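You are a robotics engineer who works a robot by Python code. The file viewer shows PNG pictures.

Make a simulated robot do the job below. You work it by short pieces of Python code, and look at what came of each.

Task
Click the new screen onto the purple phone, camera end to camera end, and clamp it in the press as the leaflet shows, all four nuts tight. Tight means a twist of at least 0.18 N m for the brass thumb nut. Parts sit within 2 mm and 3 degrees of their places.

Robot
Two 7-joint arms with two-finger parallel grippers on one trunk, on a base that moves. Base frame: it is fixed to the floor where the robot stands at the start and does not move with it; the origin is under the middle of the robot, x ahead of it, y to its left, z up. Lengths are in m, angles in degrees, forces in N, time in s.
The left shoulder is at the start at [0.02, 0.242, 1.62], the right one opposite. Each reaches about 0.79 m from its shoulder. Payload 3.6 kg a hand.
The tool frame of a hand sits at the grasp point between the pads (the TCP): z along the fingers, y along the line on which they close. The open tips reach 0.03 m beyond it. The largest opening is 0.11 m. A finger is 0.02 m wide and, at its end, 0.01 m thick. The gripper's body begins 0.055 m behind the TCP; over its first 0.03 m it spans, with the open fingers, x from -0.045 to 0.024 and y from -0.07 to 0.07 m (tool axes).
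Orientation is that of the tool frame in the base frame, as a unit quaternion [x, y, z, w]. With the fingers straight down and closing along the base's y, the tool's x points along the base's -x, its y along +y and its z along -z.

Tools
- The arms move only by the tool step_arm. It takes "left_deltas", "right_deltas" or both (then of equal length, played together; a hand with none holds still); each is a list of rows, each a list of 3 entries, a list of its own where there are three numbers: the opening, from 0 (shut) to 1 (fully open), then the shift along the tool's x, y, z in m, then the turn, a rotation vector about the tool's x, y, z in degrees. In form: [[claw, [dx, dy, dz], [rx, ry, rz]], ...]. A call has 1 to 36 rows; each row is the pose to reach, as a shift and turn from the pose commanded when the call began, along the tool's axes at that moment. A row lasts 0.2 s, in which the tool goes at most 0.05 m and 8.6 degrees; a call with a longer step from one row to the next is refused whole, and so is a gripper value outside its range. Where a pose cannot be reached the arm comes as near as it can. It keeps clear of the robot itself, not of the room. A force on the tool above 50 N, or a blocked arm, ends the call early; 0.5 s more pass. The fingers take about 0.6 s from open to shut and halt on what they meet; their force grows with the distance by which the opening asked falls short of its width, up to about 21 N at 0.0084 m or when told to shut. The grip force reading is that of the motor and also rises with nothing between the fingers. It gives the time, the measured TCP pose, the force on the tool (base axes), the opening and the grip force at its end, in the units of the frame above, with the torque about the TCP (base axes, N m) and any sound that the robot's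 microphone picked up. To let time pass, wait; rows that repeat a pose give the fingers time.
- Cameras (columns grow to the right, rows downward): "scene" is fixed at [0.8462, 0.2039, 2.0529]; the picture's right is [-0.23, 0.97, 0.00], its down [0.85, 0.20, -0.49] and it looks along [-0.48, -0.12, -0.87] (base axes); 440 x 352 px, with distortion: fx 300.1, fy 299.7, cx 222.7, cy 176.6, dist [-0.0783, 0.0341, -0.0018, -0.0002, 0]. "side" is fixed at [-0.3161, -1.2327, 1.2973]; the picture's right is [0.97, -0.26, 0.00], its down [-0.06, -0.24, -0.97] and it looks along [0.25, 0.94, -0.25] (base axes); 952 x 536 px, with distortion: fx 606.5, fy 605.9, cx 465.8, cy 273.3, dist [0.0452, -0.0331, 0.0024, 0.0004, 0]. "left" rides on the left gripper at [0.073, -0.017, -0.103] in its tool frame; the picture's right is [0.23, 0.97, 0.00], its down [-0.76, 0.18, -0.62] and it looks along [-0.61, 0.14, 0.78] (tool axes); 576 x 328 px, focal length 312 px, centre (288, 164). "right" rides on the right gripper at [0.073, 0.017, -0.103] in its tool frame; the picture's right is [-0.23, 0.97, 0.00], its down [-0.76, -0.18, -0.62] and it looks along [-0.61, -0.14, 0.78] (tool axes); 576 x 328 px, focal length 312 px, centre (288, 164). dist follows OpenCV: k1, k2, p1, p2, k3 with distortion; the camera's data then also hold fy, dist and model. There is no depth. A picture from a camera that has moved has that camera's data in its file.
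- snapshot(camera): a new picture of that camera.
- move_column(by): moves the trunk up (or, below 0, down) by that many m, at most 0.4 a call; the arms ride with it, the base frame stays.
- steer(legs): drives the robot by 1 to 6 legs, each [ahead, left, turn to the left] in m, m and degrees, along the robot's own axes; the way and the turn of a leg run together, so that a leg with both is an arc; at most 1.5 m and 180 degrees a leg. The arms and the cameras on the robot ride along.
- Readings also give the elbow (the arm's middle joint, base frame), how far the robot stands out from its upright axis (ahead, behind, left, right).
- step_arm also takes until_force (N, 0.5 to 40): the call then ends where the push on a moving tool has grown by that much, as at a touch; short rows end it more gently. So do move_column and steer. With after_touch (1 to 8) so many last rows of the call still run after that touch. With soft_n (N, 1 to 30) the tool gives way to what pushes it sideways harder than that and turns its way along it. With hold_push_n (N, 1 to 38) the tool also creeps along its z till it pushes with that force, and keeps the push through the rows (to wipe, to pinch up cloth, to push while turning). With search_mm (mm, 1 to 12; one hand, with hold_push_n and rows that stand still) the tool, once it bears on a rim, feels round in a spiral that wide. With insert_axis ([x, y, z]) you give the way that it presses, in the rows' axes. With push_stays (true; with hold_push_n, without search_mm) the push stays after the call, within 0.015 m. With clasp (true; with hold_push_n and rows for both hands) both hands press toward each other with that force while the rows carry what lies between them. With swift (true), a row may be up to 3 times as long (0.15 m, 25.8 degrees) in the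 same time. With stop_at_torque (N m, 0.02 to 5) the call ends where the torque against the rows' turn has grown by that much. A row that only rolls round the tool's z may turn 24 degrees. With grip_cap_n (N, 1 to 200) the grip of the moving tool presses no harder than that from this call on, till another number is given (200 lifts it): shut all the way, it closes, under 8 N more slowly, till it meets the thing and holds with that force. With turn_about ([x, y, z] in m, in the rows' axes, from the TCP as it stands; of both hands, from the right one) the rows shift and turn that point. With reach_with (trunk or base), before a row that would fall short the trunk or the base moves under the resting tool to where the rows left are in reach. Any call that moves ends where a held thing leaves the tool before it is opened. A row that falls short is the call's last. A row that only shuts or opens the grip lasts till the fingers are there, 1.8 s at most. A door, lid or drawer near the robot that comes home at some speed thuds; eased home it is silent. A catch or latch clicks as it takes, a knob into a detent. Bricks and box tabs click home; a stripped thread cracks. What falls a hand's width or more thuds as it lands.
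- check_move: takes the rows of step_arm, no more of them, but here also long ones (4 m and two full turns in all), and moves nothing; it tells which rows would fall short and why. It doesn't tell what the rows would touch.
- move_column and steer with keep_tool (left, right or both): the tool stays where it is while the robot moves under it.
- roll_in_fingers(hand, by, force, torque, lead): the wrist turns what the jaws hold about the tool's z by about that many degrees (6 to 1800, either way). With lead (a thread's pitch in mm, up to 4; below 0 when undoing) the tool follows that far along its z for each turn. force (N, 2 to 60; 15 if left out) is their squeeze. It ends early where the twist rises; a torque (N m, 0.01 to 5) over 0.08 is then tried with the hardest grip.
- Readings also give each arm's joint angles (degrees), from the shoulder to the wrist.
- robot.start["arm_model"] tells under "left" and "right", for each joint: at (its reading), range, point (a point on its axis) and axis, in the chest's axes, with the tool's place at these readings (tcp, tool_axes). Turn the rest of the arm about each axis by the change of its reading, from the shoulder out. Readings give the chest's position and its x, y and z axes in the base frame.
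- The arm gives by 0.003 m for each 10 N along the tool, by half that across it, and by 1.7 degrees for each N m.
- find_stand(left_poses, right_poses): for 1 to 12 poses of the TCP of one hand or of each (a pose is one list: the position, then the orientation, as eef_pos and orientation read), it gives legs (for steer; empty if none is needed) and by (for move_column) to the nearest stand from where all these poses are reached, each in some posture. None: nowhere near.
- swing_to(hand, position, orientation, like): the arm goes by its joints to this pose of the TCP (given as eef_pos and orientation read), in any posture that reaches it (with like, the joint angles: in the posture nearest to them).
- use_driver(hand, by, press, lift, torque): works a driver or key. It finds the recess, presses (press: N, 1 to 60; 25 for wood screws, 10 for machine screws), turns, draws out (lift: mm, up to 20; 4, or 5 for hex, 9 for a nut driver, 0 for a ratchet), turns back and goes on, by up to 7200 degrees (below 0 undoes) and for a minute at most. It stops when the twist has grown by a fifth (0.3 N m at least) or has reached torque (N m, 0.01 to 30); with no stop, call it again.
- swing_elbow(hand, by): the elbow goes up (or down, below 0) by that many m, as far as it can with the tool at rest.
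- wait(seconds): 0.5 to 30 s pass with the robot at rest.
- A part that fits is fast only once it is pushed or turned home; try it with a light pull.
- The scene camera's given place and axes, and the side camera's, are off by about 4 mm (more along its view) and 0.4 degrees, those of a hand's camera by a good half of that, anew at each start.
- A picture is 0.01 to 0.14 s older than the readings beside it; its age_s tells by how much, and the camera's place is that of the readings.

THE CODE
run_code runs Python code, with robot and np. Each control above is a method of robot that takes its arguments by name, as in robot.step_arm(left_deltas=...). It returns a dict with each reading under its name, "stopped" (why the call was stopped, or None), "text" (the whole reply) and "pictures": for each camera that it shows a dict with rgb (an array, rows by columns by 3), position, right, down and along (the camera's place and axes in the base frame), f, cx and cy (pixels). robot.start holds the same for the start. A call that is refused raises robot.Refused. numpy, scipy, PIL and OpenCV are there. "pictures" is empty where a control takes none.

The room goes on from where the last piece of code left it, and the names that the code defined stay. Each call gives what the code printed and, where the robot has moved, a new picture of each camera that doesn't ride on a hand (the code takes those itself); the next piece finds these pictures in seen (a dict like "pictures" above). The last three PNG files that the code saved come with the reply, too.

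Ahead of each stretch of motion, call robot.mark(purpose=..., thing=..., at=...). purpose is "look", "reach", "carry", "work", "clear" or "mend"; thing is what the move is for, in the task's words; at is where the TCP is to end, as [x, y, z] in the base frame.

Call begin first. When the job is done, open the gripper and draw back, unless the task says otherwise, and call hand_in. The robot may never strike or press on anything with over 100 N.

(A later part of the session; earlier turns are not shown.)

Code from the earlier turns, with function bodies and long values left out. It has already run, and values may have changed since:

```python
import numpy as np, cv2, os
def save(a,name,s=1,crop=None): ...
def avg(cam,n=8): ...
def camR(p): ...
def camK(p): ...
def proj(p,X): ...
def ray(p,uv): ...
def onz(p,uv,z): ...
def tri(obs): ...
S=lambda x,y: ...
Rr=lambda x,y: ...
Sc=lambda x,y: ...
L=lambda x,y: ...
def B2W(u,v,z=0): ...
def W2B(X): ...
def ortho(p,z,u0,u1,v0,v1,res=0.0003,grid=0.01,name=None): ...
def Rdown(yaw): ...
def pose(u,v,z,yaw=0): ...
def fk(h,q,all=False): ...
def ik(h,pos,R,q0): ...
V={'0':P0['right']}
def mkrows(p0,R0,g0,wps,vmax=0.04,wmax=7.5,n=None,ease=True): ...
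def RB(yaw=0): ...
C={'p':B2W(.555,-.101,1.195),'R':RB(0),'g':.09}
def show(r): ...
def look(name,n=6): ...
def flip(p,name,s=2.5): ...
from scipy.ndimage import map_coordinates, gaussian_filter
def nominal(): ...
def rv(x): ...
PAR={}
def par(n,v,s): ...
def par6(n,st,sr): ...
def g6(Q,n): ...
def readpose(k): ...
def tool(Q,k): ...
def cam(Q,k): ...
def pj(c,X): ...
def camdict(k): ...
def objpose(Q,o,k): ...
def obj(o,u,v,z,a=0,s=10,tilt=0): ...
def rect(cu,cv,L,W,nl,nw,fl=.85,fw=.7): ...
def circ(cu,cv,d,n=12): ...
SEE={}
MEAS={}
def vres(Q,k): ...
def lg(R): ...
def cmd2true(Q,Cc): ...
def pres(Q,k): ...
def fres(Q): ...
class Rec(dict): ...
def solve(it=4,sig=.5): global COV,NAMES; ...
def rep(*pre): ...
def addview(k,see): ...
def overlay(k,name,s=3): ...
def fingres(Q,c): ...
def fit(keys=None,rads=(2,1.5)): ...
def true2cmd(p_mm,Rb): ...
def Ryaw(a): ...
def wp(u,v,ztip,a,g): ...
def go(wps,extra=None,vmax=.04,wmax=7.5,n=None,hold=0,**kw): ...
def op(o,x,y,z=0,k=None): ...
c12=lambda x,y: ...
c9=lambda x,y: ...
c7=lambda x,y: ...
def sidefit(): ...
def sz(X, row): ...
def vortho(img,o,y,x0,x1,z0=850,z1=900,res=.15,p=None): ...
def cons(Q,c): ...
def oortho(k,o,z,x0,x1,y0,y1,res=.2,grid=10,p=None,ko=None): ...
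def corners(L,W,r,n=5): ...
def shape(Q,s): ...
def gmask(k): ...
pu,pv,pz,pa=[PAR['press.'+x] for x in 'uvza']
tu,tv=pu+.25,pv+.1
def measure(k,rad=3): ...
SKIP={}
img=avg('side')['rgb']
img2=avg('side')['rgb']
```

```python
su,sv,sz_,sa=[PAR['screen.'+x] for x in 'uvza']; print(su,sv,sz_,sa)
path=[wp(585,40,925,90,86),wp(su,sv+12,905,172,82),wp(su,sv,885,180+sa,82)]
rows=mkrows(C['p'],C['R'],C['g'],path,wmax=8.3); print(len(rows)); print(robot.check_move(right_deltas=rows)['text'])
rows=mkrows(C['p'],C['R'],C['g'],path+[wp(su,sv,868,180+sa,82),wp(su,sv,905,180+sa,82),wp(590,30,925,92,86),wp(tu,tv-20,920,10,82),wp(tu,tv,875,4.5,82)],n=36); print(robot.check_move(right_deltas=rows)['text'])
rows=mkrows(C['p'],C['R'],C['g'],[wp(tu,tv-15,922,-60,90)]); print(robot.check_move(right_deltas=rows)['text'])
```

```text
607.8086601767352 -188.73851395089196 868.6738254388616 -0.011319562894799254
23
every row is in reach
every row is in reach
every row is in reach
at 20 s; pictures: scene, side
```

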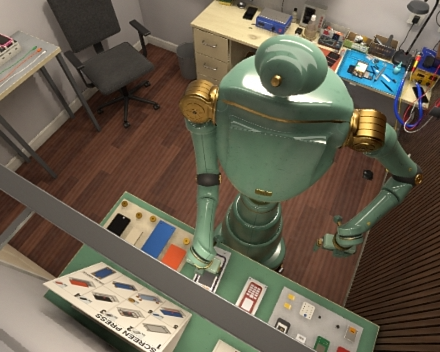

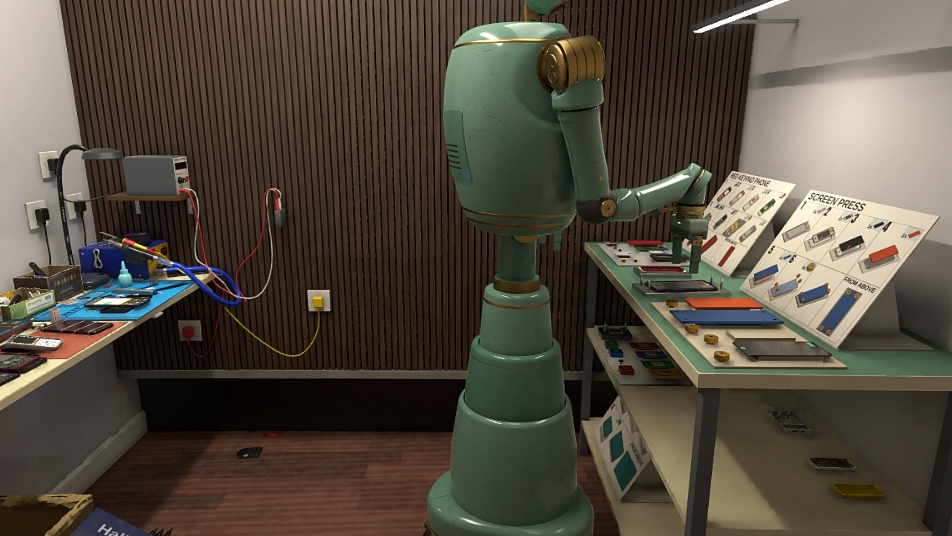

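```python
robot.mark(purpose='reach',thing='new screen',at=wp(su,sv,869,180+sa,82)[0].tolist())
r=go([wp(590,25,922,92,86),wp(su,sv,900,180+sa,80)],wmax=8.3)
look('11'); addview('11',[('screen','screen'),('mat','mat'),('plate','plate'),('n2','nut'),('n3','nut'),('n4','nut')])
fit(['11'],(5,3,2,1.5)); rep('he','E','screen','n2','n3','n4','');print(tool(PAR,'11')[0],cmd2true(PAR,C)[0],pres(PAR,'11'))
overlay('11','a.png',2.5)
```

```text
t 25.4 stop None | uvz [ 0.6065 -0.1892  0.9256] cmd [ 0.6078 -0.1898  0.9253] rot [ 0.01 -0.06 -0.  ] F [0.6, 0.2, 0.5] T [0.0, -0.01, -0.03] w 0.0808 0.0 q [3.1, 50.8, -3.4, 69.8, 80.0, -91.2, -152.4]
["right joints allow a turn about the tool's z of: [360.0, -20.0]"]
he.x=0.01(0.14) he.rx=-0.00(0.03) he.y=0.25(0.13) he.ry=0.09(0.04) he.z=1.72(0.17) he.rz=0.14(0.05)
E.x=-0.31(0.23) E.rx=-0.08(0.04) E.y=1.07(0.22) E.ry=-0.06(0.05) E.z=0.29(0.22) E.rz=0.01(0.05)
screen.u=607.21(0.27) screen.v=-188.42(0.22) screen.z=869.29(0.30) screen.a=-0.04(0.07)
n2.u=483.15(0.45) n2.v=-72.49(0.39) n2.z=871.04(0.76) n2.a=-0.03(5.00)
n3.u=497.61(0.45) n3.v=-135.55(0.28) n3.z=871.03(0.76) n3.a=0.00(5.00)
n4.u=481.34(0.46) n4.v=-223.70(0.33) n4.z=871.03(0.75) n4.a=0.03(5.00)
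bat_c=1.93(0.09) bat_L=91.64(0.13) bat_W=55.87(0.07) mid_L=153.04(0.21) mid_W=67.11(0.09) ring_c=71.50(4.00) ring_d=7.50(4.00) slot_c=-61.92(0.15) slot_L=3.79(0.22) slot_W=19.76(0.30) ph_L=160.33(0.31) ph_W=74.28(0.14) sc_L=156.63(0.23) sc_W=70.90(0.13) sr_c=-71.34(0.13) sr_d=8.51(0.14) pl_L=214.95(0.40) pl_W=77.34(0.23) hole_u=94.84(0.15) hole_v=25.96(0.09) hole_d=6.80(0.11) pd_L=156.84(0.31) pd_W=71.64(0.18) mat_L=238.64(0.45) mat_W=388.15(0.33) pr_L=219.99(0.49) pr_W=98.06(0.15) ni_L=162.72(0.31) ni_W=76.80(0.16) no_t=3.50(0.10) nut_d=25.96(0.24) nh_d=5.62(0.20) rim_h=-0.30(0.20) pl_t=5.00(1.00) pd_t=5.75(0.21) nest_h=4.37(0.16) sc_t=2.25(0.24) f_w=9.78(0.07) f_z=26.00(0.01) ni_r=11.56(0.38) pd_r=6.00(3.00) sc_r=7.50(2.00)
[ 607.3648 -189.0336  925.5987] [ 607.5401 -188.7589  925.9129] [ 1.8429 -0.9876  0.7009  0.3366 -0.2555 -0.2505 -0.3897 -0.6105 -0.6983  1.027   0.0544 -0.0728]
at 25 s; pictures: scene, side, a.png
```

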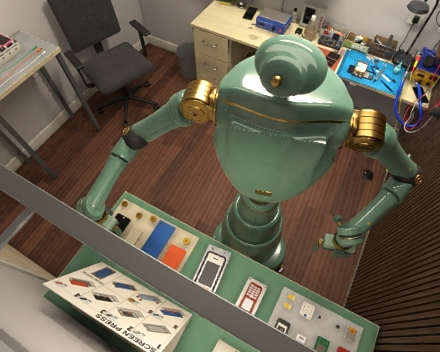

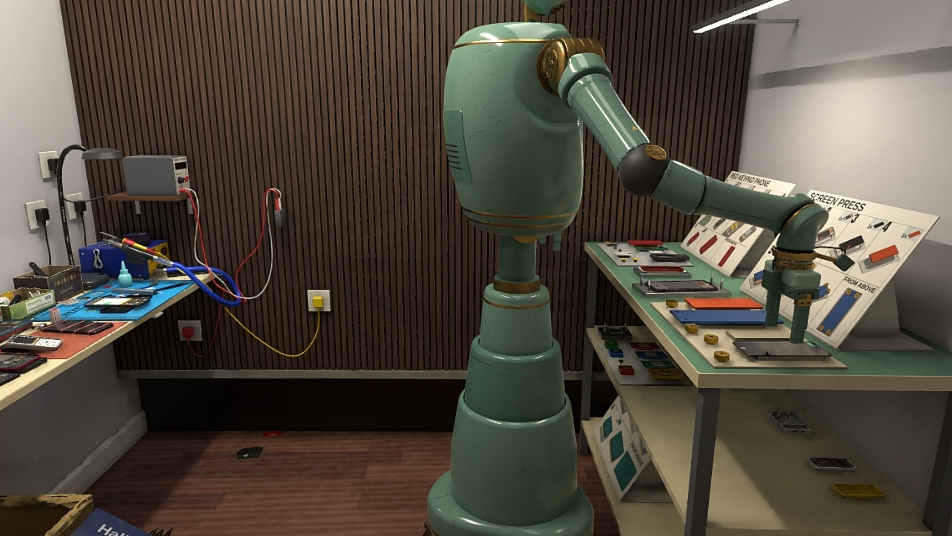

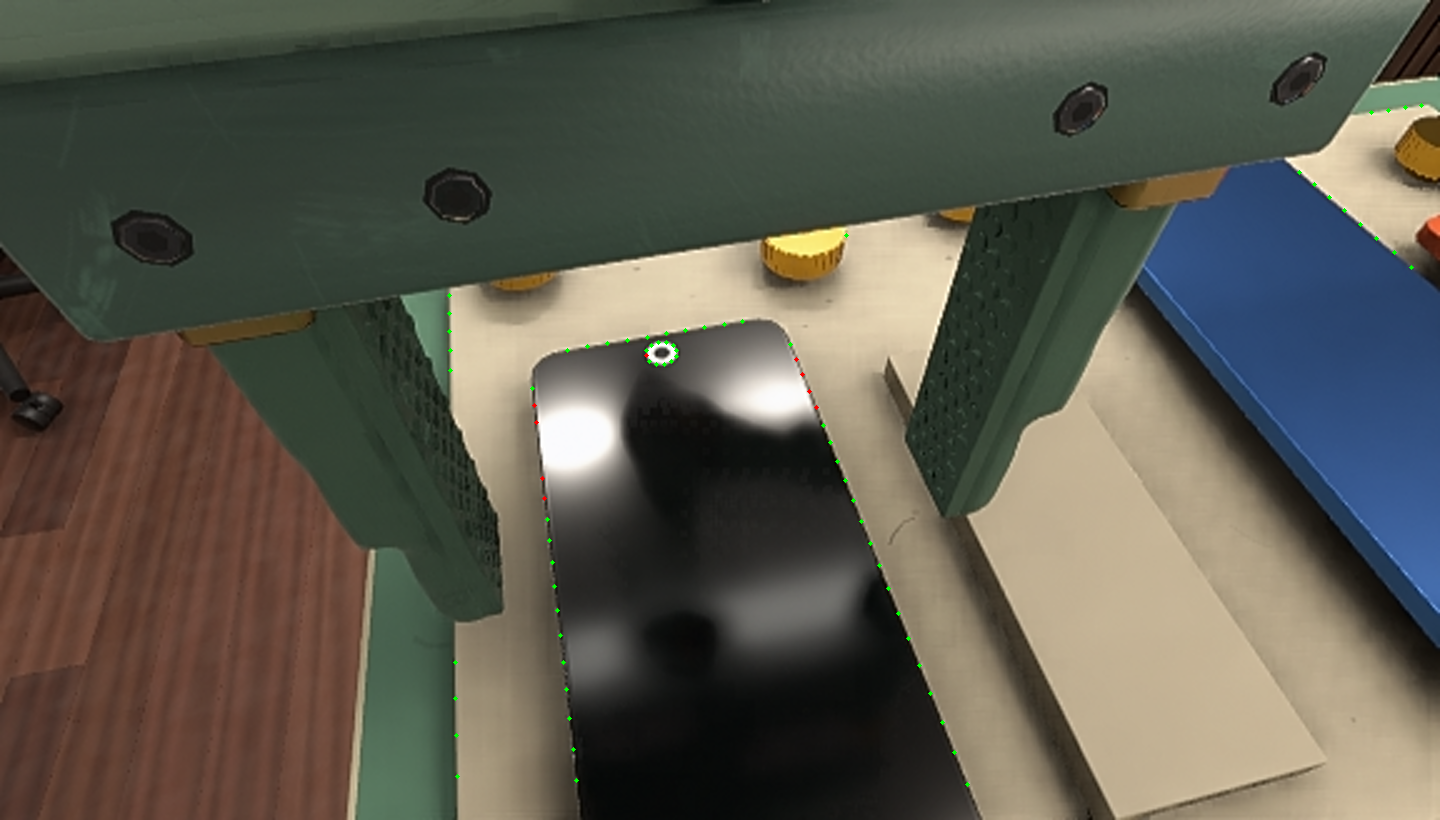

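```python
su,sv,sz_,sa=[PAR['screen.'+x] for x in 'uvza']
r=go([wp(su,sv+.2,885,180+sa,80)],n=1,extra=[wp(su,sv+.2,z_,180+sa,80) for z_ in (874,869.2,869.2)])
look('12'); addview('12',[('screen','screen'),('mat','mat'),('plate','plate')])
fit(['12'],(4,2,1.5)); rep('he','E','screen');print(tool(PAR,'12')[0],cmd2true(PAR,C)[0],pres(PAR,'12'))
overlay('12','a.png',2.5)
img=avg('side')['rgb']; save(np.vstack([vortho(img,'screen',y,-115,115,854,884) for y in (40,-40)]),'b.png')
```

```text
t 26.3 stop None | uvz [ 0.6077 -0.1862  0.896 ] cmd [ 0.6074 -0.1892  0.8946] rot [ 0.04  0.06 -0.  ] F [-0.3, -0.2, -0.6] T [-0.02, 0.0, -0.01] w 0.0808 0.1 q [6.4, 47.4, -5.6, 62.6, 75.9, -86.4, -157.4]
["right joints allow a turn about the tool's z of: [360.0, -10.0]"]
he.x=0.02(0.14) he.rx=0.02(0.03) he.y=0.31(0.13) he.ry=0.09(0.04) he.z=1.70(0.17) he.rz=0.15(0.05)
E.x=-0.29(0.22) E.rx=-0.07(0.04) E.y=1.22(0.21) E.ry=-0.05(0.05) E.z=0.34(0.21) E.rz=0.02(0.04)
screen.u=607.08(0.25) screen.v=-188.25(0.20) screen.z=869.59(0.28) screen.a=-0.02(0.07)
[ 607.7335 -187.5837  894.8591] [ 607.27   -188.0644  895.2088] [ 0.2896 -0.7594 -0.755  -0.1695 -0.2072 -0.5795  1.03    1.0683 -0.7772  0.7074  0.4424 -0.2559]
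at 26 s; pictures: scene, side, a.png, b.png
```

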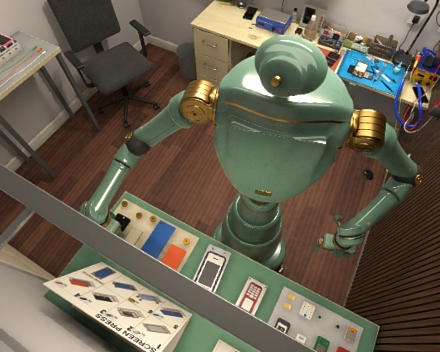

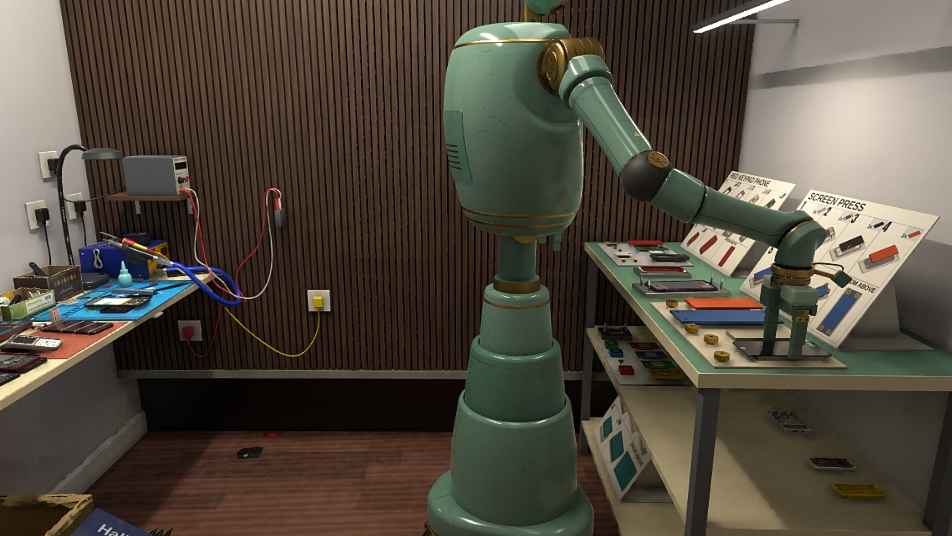

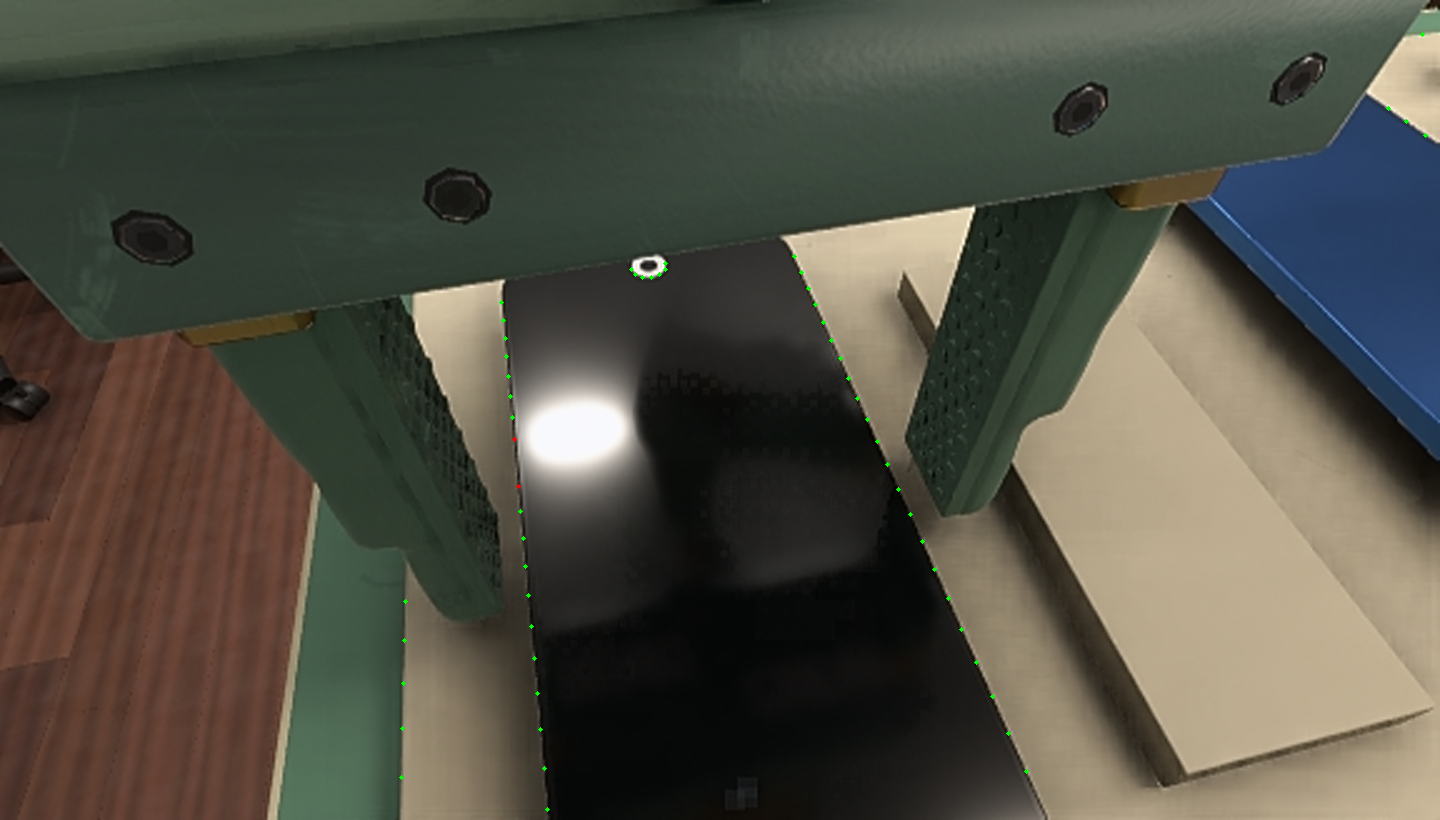

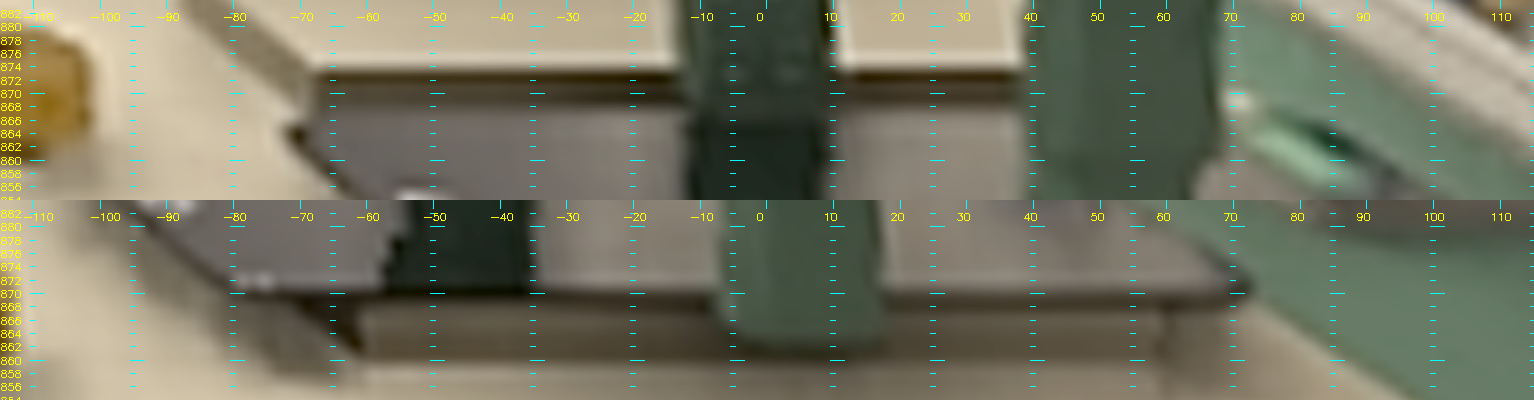

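```python
su,sv,sz_,sa=[PAR['screen.'+x] for x in 'uvza']
gu,gv=su-.3,sv-.2
r=go([wp(gu,gv,870.0,180+sa,80)],n=1,extra=[wp(gu,gv,870.0,180+sa,0)],grip_cap_n=9)
if 0.067<r['right_grip_width']<0.073:
    robot.mark(purpose='carry',thing='new screen',at=wp(PAR['ph2.u'],PAR['ph2.v'],875,4.5,0)[0].tolist())
    r=go([wp(gu,gv,885,180+sa,0)],n=2)
look('13'); obj('Hsc',0,0,-26,180,3,tilt=.6); addview('13',[('Hsc','screen'),('mat','mat'),('plate','plate')])
fit(['13'],(4,2,1.5)); rep('Hsc');print(tool(PAR,'13')[0],cmd2true(PAR,C)[0])
overlay('13','a.png',2.5)
```

```text
t 27.3 stop None | uvz [ 0.6075 -0.1879  0.8971] cmd [ 0.6069 -0.1896  0.8953] rot [-0.06  0.08 -0.01] F [-0.4, 0.0, 1.0] T [-0.05, 0.01, 0.0] w 0.0711 7.8 q [6.0, 47.6, -5.5, 63.0, 76.1, -86.5, -157.3]
["right joints allow a turn about the tool's z of: [360.0, -10.0]"]
t 28.2 stop None | uvz [ 0.6091 -0.1875  0.9106] cmd [ 0.6069 -0.1896  0.9103] rot [ 0.05  0.07 -0.01] F [0.4, 0.5, -0.7] T [-0.01, -0.01, 0.0] w 0.0711 8.0 q [4.8, 49.2, -4.8, 66.3, 78.0, -88.8, -154.7]
["right joints allow a turn about the tool's z of: [360.0, -10.0]"]
Hsc.u=-0.44(0.50) Hsc.v=-0.09(0.10) Hsc.z=-26.26(0.33) Hsc.a=180.11(0.09) Hsc.ru=0.27(0.52) Hsc.rv=0.01(0.23)
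[ 607.4888 -187.9473  910.5409] [ 606.9177 -188.4023  910.891 ]
at 28 s; pictures: scene, side, a.png
```

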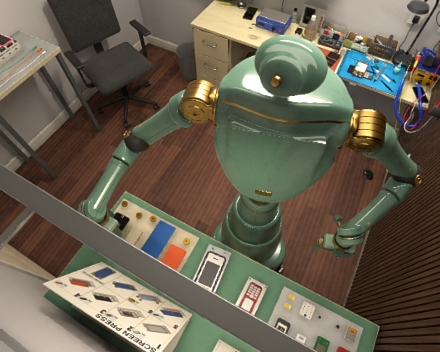

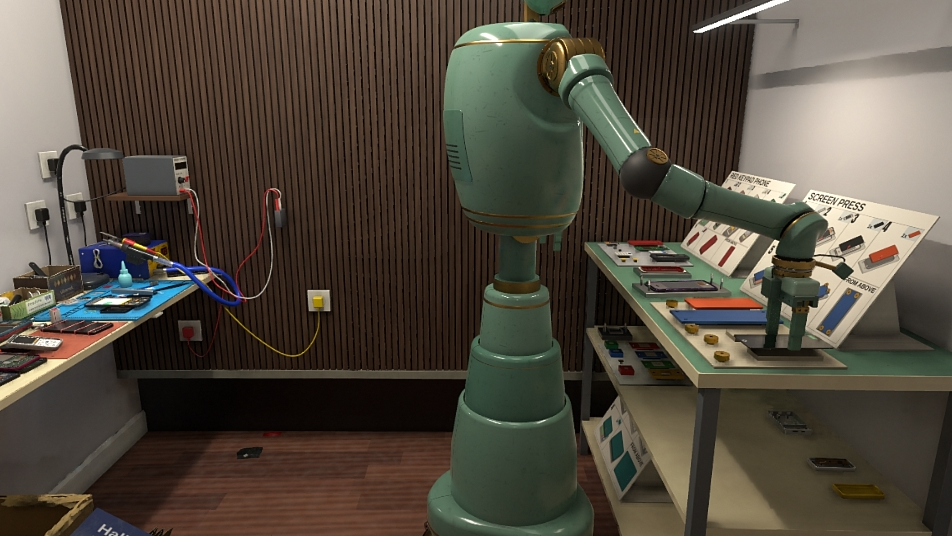

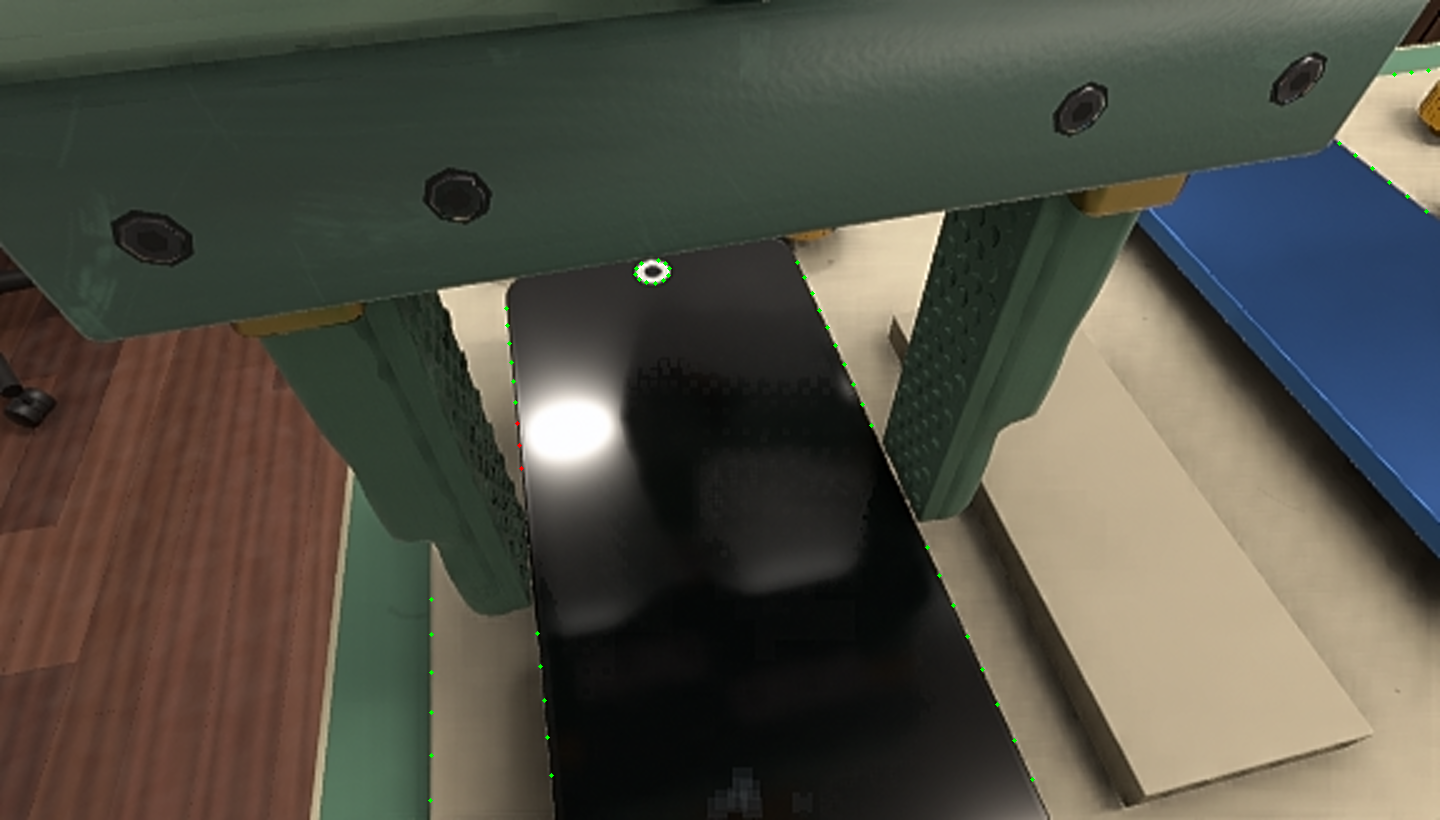

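```python
tu,tv,ta=PAR['ph2.u'],PAR['ph2.v']-.2,PAR['ph2.a']-.05
r=go([wp(gu,gv+10,905,176,0),wp(595,0,922,98,0),wp(tu,tv-12,918,ta+3,0),wp(tu,tv,906,ta,0)],extra=[wp(tu,tv,z_,ta,0) for z_ in (894,884,880,880)],wmax=8,vmax=.03)
_shape3=shape
def shape(Q,s):
    if s.startswith('dot'): return [(*circ(0,0,Q[s],14),0,1,'all')]
    return _shape3(Q,s)
fl=lambda x,y:(576-x/2.5,328-y/2.5)
DOTS=[]
for i,(a,b,d) in enumerate([((77,353),(128,468),6.5),((200,420),(232,524),4),((327,489),(339,588),4),((389,709),(391,782),4)]):
    z_=865 if i==0 else 855
    X=W2B(onz(camdict('7'),fl(*a),z_/1000))*1000; X2=W2B(onz(camdict('10'),fl(*b),z_/1000))*1000; print(X,X2)
    obj('d%d'%i,*((X+X2)/2),0,3); par('dot%d'%i,float(d),1.5); DOTS.append(('d%d'%i,'dot%d'%i))
for k in ('7','8','9','10'): SEE[k]=SEE[k]+DOTS
SEE['1']=SEE['1']+DOTS[:1]
look('14'); addview('14',[('Hsc','screen'),('press','press'),('pad','pad')]+DOTS); SKIP['14']=SKIP['9']+[('Hsc',0),('Hsc',1)]
fit(['1','7','8','9','10','14'],(3,2,1.5)); rep('E','Hsc','ph2','press','d0','d1');print(objpose(PAR,'Hsc','14'),tool(PAR,'14')[0],cmd2true(PAR,C)[0])
overlay('14','a.png',2.5)
img=avg('side')['rgb']; save(np.vstack([vortho(i,'press',-36,-115,115,854,900) for i in (img,)]),'b.png')
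```

```text
t 34.0 stop None | uvz [0.5729 0.2471 0.9067] cmd [0.573  0.2459 0.9059] rot [-0.28  0.1   0.22] F [0.3, -0.1, 0.1] T [-0.01, 0.0, 0.01] w 0.0711 8.1 q [13.9, -3.1, -15.2, 81.9, 39.3, -116.7, 64.5]
["right joints allow a turn about the tool's z of: [20.0, -260.0]"]
[647.424  391.0643 865.    ] [647.6183 391.1963 865.    ]
[630.4991 364.015  855.    ] [630.7812 363.8611 855.    ]
[605.5587 331.0245 855.    ] [605.6867 330.8084 855.    ]
[553.9159 312.2683 855.    ] [553.7648 311.8151 855.    ]
E.x=-0.21(0.20) E.rx=-0.07(0.04) E.y=1.24(0.19) E.ry=-0.04(0.04) E.z=0.29(0.19) E.rz=0.04(0.04)
Hsc.u=-0.42(0.48) Hsc.v=-0.11(0.10) Hsc.z=-26.26(0.33) Hsc.a=180.12(0.09) Hsc.ru=0.30(0.48) Hsc.rv=0.03(0.23)
ph2.u=572.60(0.27) ph2.v=247.31(0.20) ph2.z=871.15(0.31) ph2.a=4.42(0.07) ph2.ru=-0.25(0.29) ph2.rv=0.05(0.14)
press.u=572.82(0.32) press.v=247.01(0.19) press.z=864.93(0.28) press.a=4.42(0.06)
d0.u=647.56(0.61) d0.v=391.46(0.56) d0.z=864.39(0.61) d0.a=-0.00(5.00)
d1.u=632.18(0.84) d1.v=365.60(0.69) d1.z=852.57(0.96) d1.a=0.00(5.00)
(array([572.522 , 246.5769, 879.6359]), array([[-0.9968,  0.08  ,  0.0031],
       [-0.08  , -0.9968, -0.0018],
       [ 0.003 , -0.0021,  1.    ]])) [572.986  246.8008 905.8919] [572.6696 247.0455 905.9627]
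at 34 s; pictures: scene, side, a.png, b.png
```

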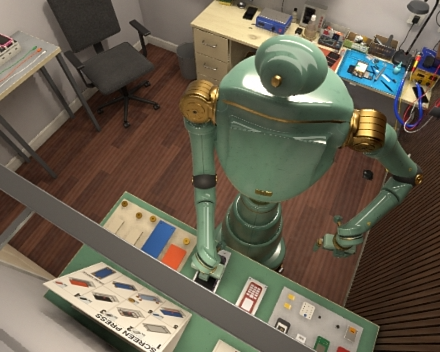

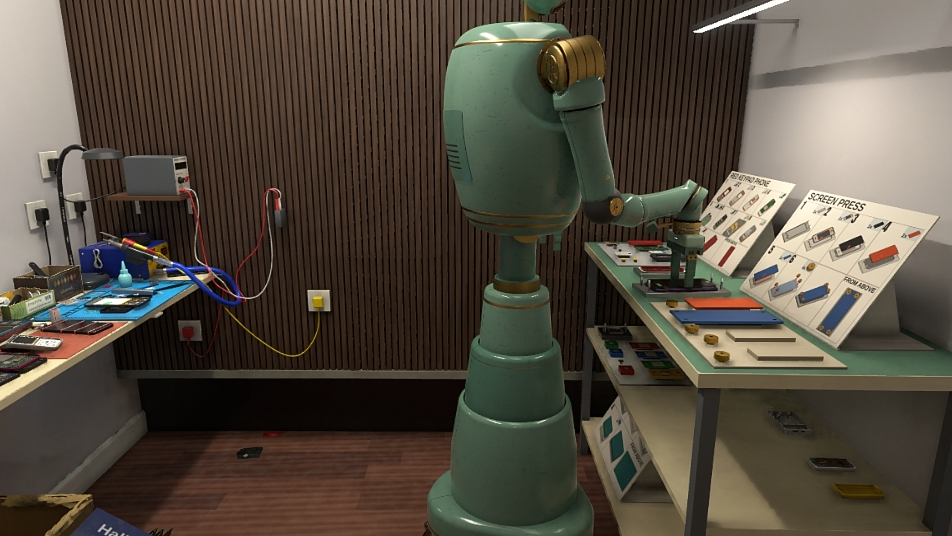

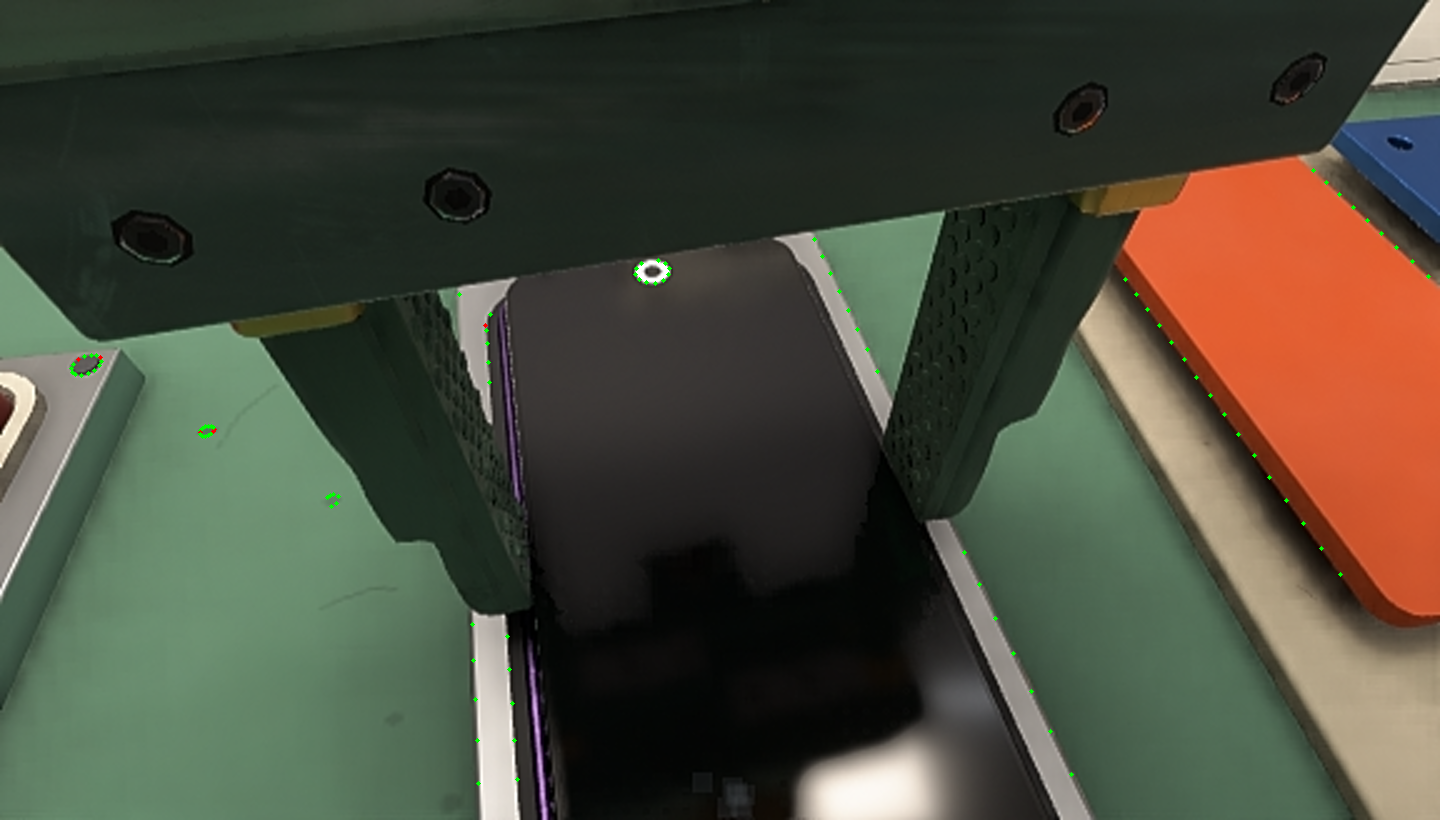

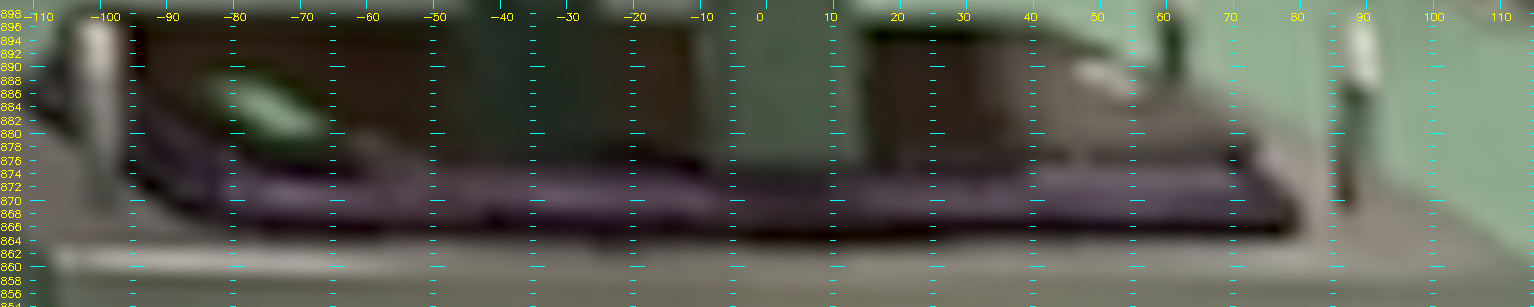

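```python
def curcmd():
    p,R=cmd2true(PAR,C); return p[0],p[1],p[2]-26,np.degrees(np.arctan2(-R[1,0],-R[0,0]))
tu,tv,_,ta=curcmd(); tu-=.1; tv+=.6; ta-=.12
r=go([wp(tu,tv,878,ta,0)],n=1,extra=[wp(tu,tv,876,ta,0),wp(tu,tv,875,ta,0)],hold=2)
look('15'); V['15']['C']=None; addview('15',[('Hsc','screen'),('press','press'),('pad','pad')]+DOTS); SKIP['15']=SKIP['14']
fit(['15'],(4,2,1.5)); rep('Hsc','ph2');print(objpose(PAR,'Hsc','15'),tool(PAR,'15')[0],cmd2true(PAR,C)[0])
def bright(im,g=.55): return (255*(im/255.)**g).astype(np.uint8)
save(bright(np.hstack([oortho(k,'ph2',2,-55,85,-50,50,res=.14) for k in ('15','10')])),'a.png')
```

```text
t 35.1 stop None | uvz [0.5735 0.2483 0.9025] cmd [0.5729 0.2465 0.9009] rot [-0.29  0.11  0.34] F [-0.1, 0.7, 0.9] T [0.03, 0.02, 0.03] w 0.0711 7.7 q [14.1, -2.9, -15.6, 80.8, 38.9, -115.3, 64.1]
['right_mean force: [-0.07, -0.05, 1.02]', "right joints allow a turn about the tool's z of: [20.0, -260.0]"]
Hsc.u=-0.33(0.48) Hsc.v=-0.11(0.10) Hsc.z=-26.25(0.33) Hsc.a=180.11(0.09) Hsc.ru=0.34(0.47) Hsc.rv=0.03(0.23)
ph2.u=572.58(0.27) ph2.v=247.35(0.19) ph2.z=871.17(0.30) ph2.a=4.43(0.07) ph2.ru=-0.24(0.29) ph2.rv=0.05(0.14)
(array([572.785 , 247.6657, 875.249 ]), array([[-0.9967,  0.0807,  0.0033],
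       [-0.0807, -0.9967, -0.0029],
       [ 0.003 , -0.0031,  1.    ]])) [573.1619 247.885  901.493 ] [572.5521 247.6682 901.0171]
at 35 s; pictures: scene, side, a.png
```

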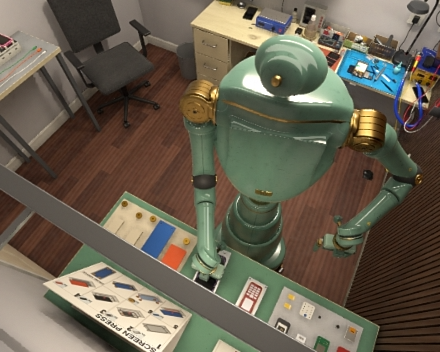

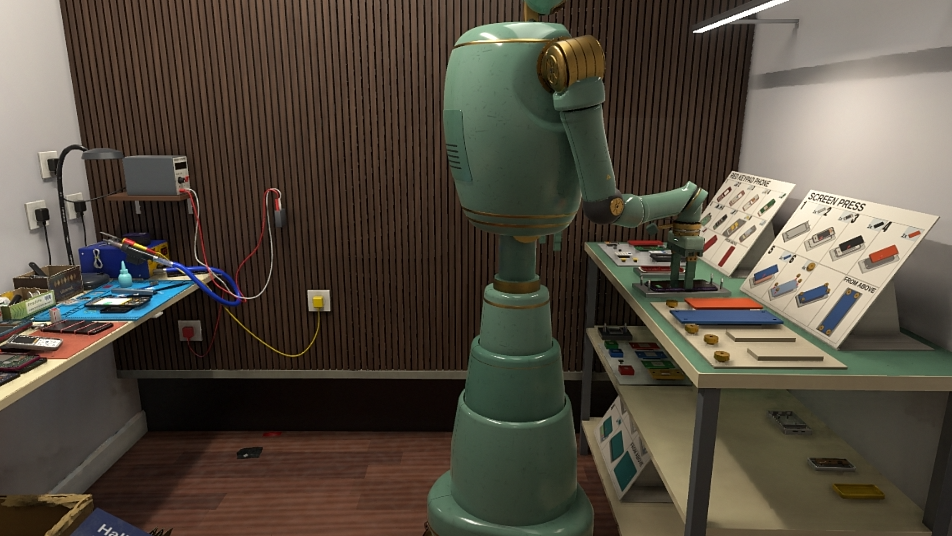

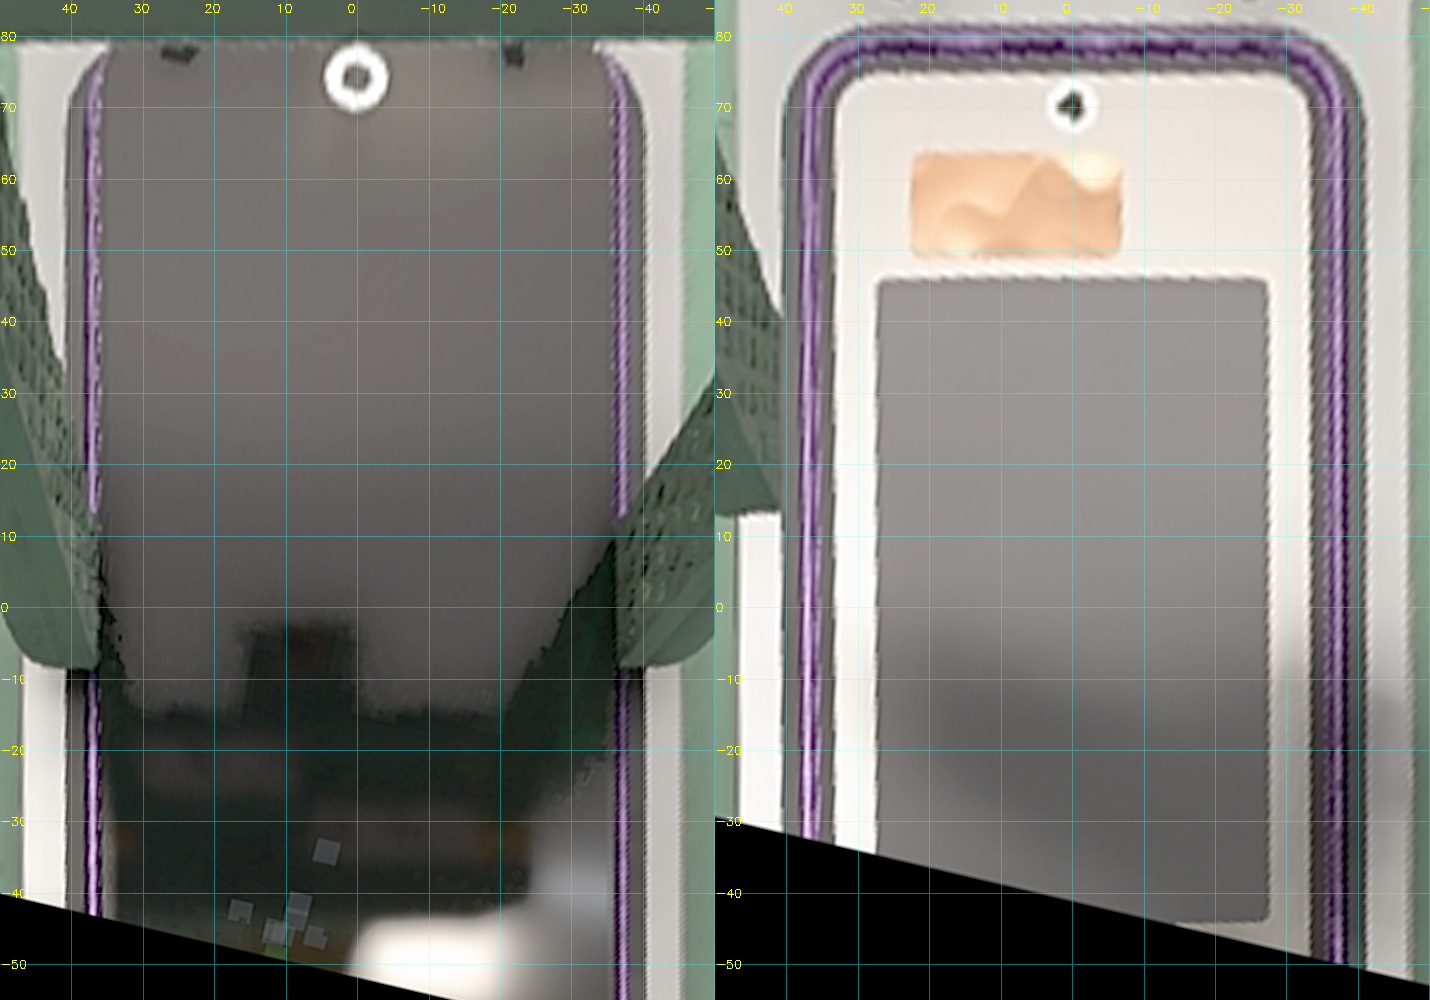

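```python
tu-=.25; tv-=.3; ta-=.2
r=go([wp(tu,tv,875.2,ta,0)],n=1,hold=1)
robot.mark(purpose='clear',thing='new screen',at=wp(tu,tv,886,ta,0)[0].tolist())
r=go([wp(tu,tv,875.4,ta,77)],n=1,extra=[wp(tu,tv,876,ta,77),wp(tu,tv,884,ta,77),wp(tu,tv,887,ta,70)])
look('16'); obj('sc2',PAR['ph2.u'],PAR['ph2.v'],874,184.4,2,tilt=1); addview('16',[('sc2','screen'),('press','press'),('pad','pad')]+DOTS); SKIP['16']=SKIP['9']+[('sc2',0),('sc2',1)]
fit(['16'],(4,2,1.5)); rep('sc2','ph2');print(tool(PAR,'16')[0],cmd2true(PAR,C)[0])
save(bright(np.hstack([oortho(k,'ph2',2,-55,90,-50,50,res=.14) for k in ('16','10')])),'a.png')
img2=avg('side')['rgb']; save(np.vstack([vortho(i,'press',-36,-115,115,854,900) for i in (seen['side']['rgb'],img2)]),'b.png')
```

```text
t 35.6 stop None | uvz [0.5719 0.2484 0.9021] cmd [0.5726 0.2461 0.9011] rot [-0.17  0.22 -0.03] F [0.3, -1.4, 1.3] T [0.0, -0.03, -0.04] w 0.0711 7.5 q [13.9, -3.0, -15.5, 81.1, 38.8, -115.4, 64.5]
["right joints allow a turn about the tool's z of: [20.0, -260.0]"]
t 37.3 stop None | uvz [0.5731 0.2465 0.9132] cmd [0.5727 0.2461 0.9129] rot [-0.06  0.09 -0.15] F [-0.9, 0.6, 0.0] T [-0.01, 0.02, 0.01] w 0.0706 0.1 q [13.6, -3.8, -14.3, 83.5, 39.6, -118.9, 65.4]
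["right joints allow a turn about the tool's z of: [10.0, -260.0]"]
sc2.u=572.94(1.42) sc2.v=247.39(1.90) sc2.z=874.38(1.49) sc2.a=184.49(1.55) sc2.ru=0.05(0.97) sc2.rv=-0.13(0.85)
ph2.u=572.63(0.26) ph2.v=247.39(0.18) ph2.z=871.07(0.30) ph2.a=4.43(0.07) ph2.ru=-0.24(0.29) ph2.rv=0.05(0.14)
[572.7068 246.4309 913.2904] [572.4283 247.2513 912.973 ]
at 37 s; pictures: scene, side, a.png, b.png
```

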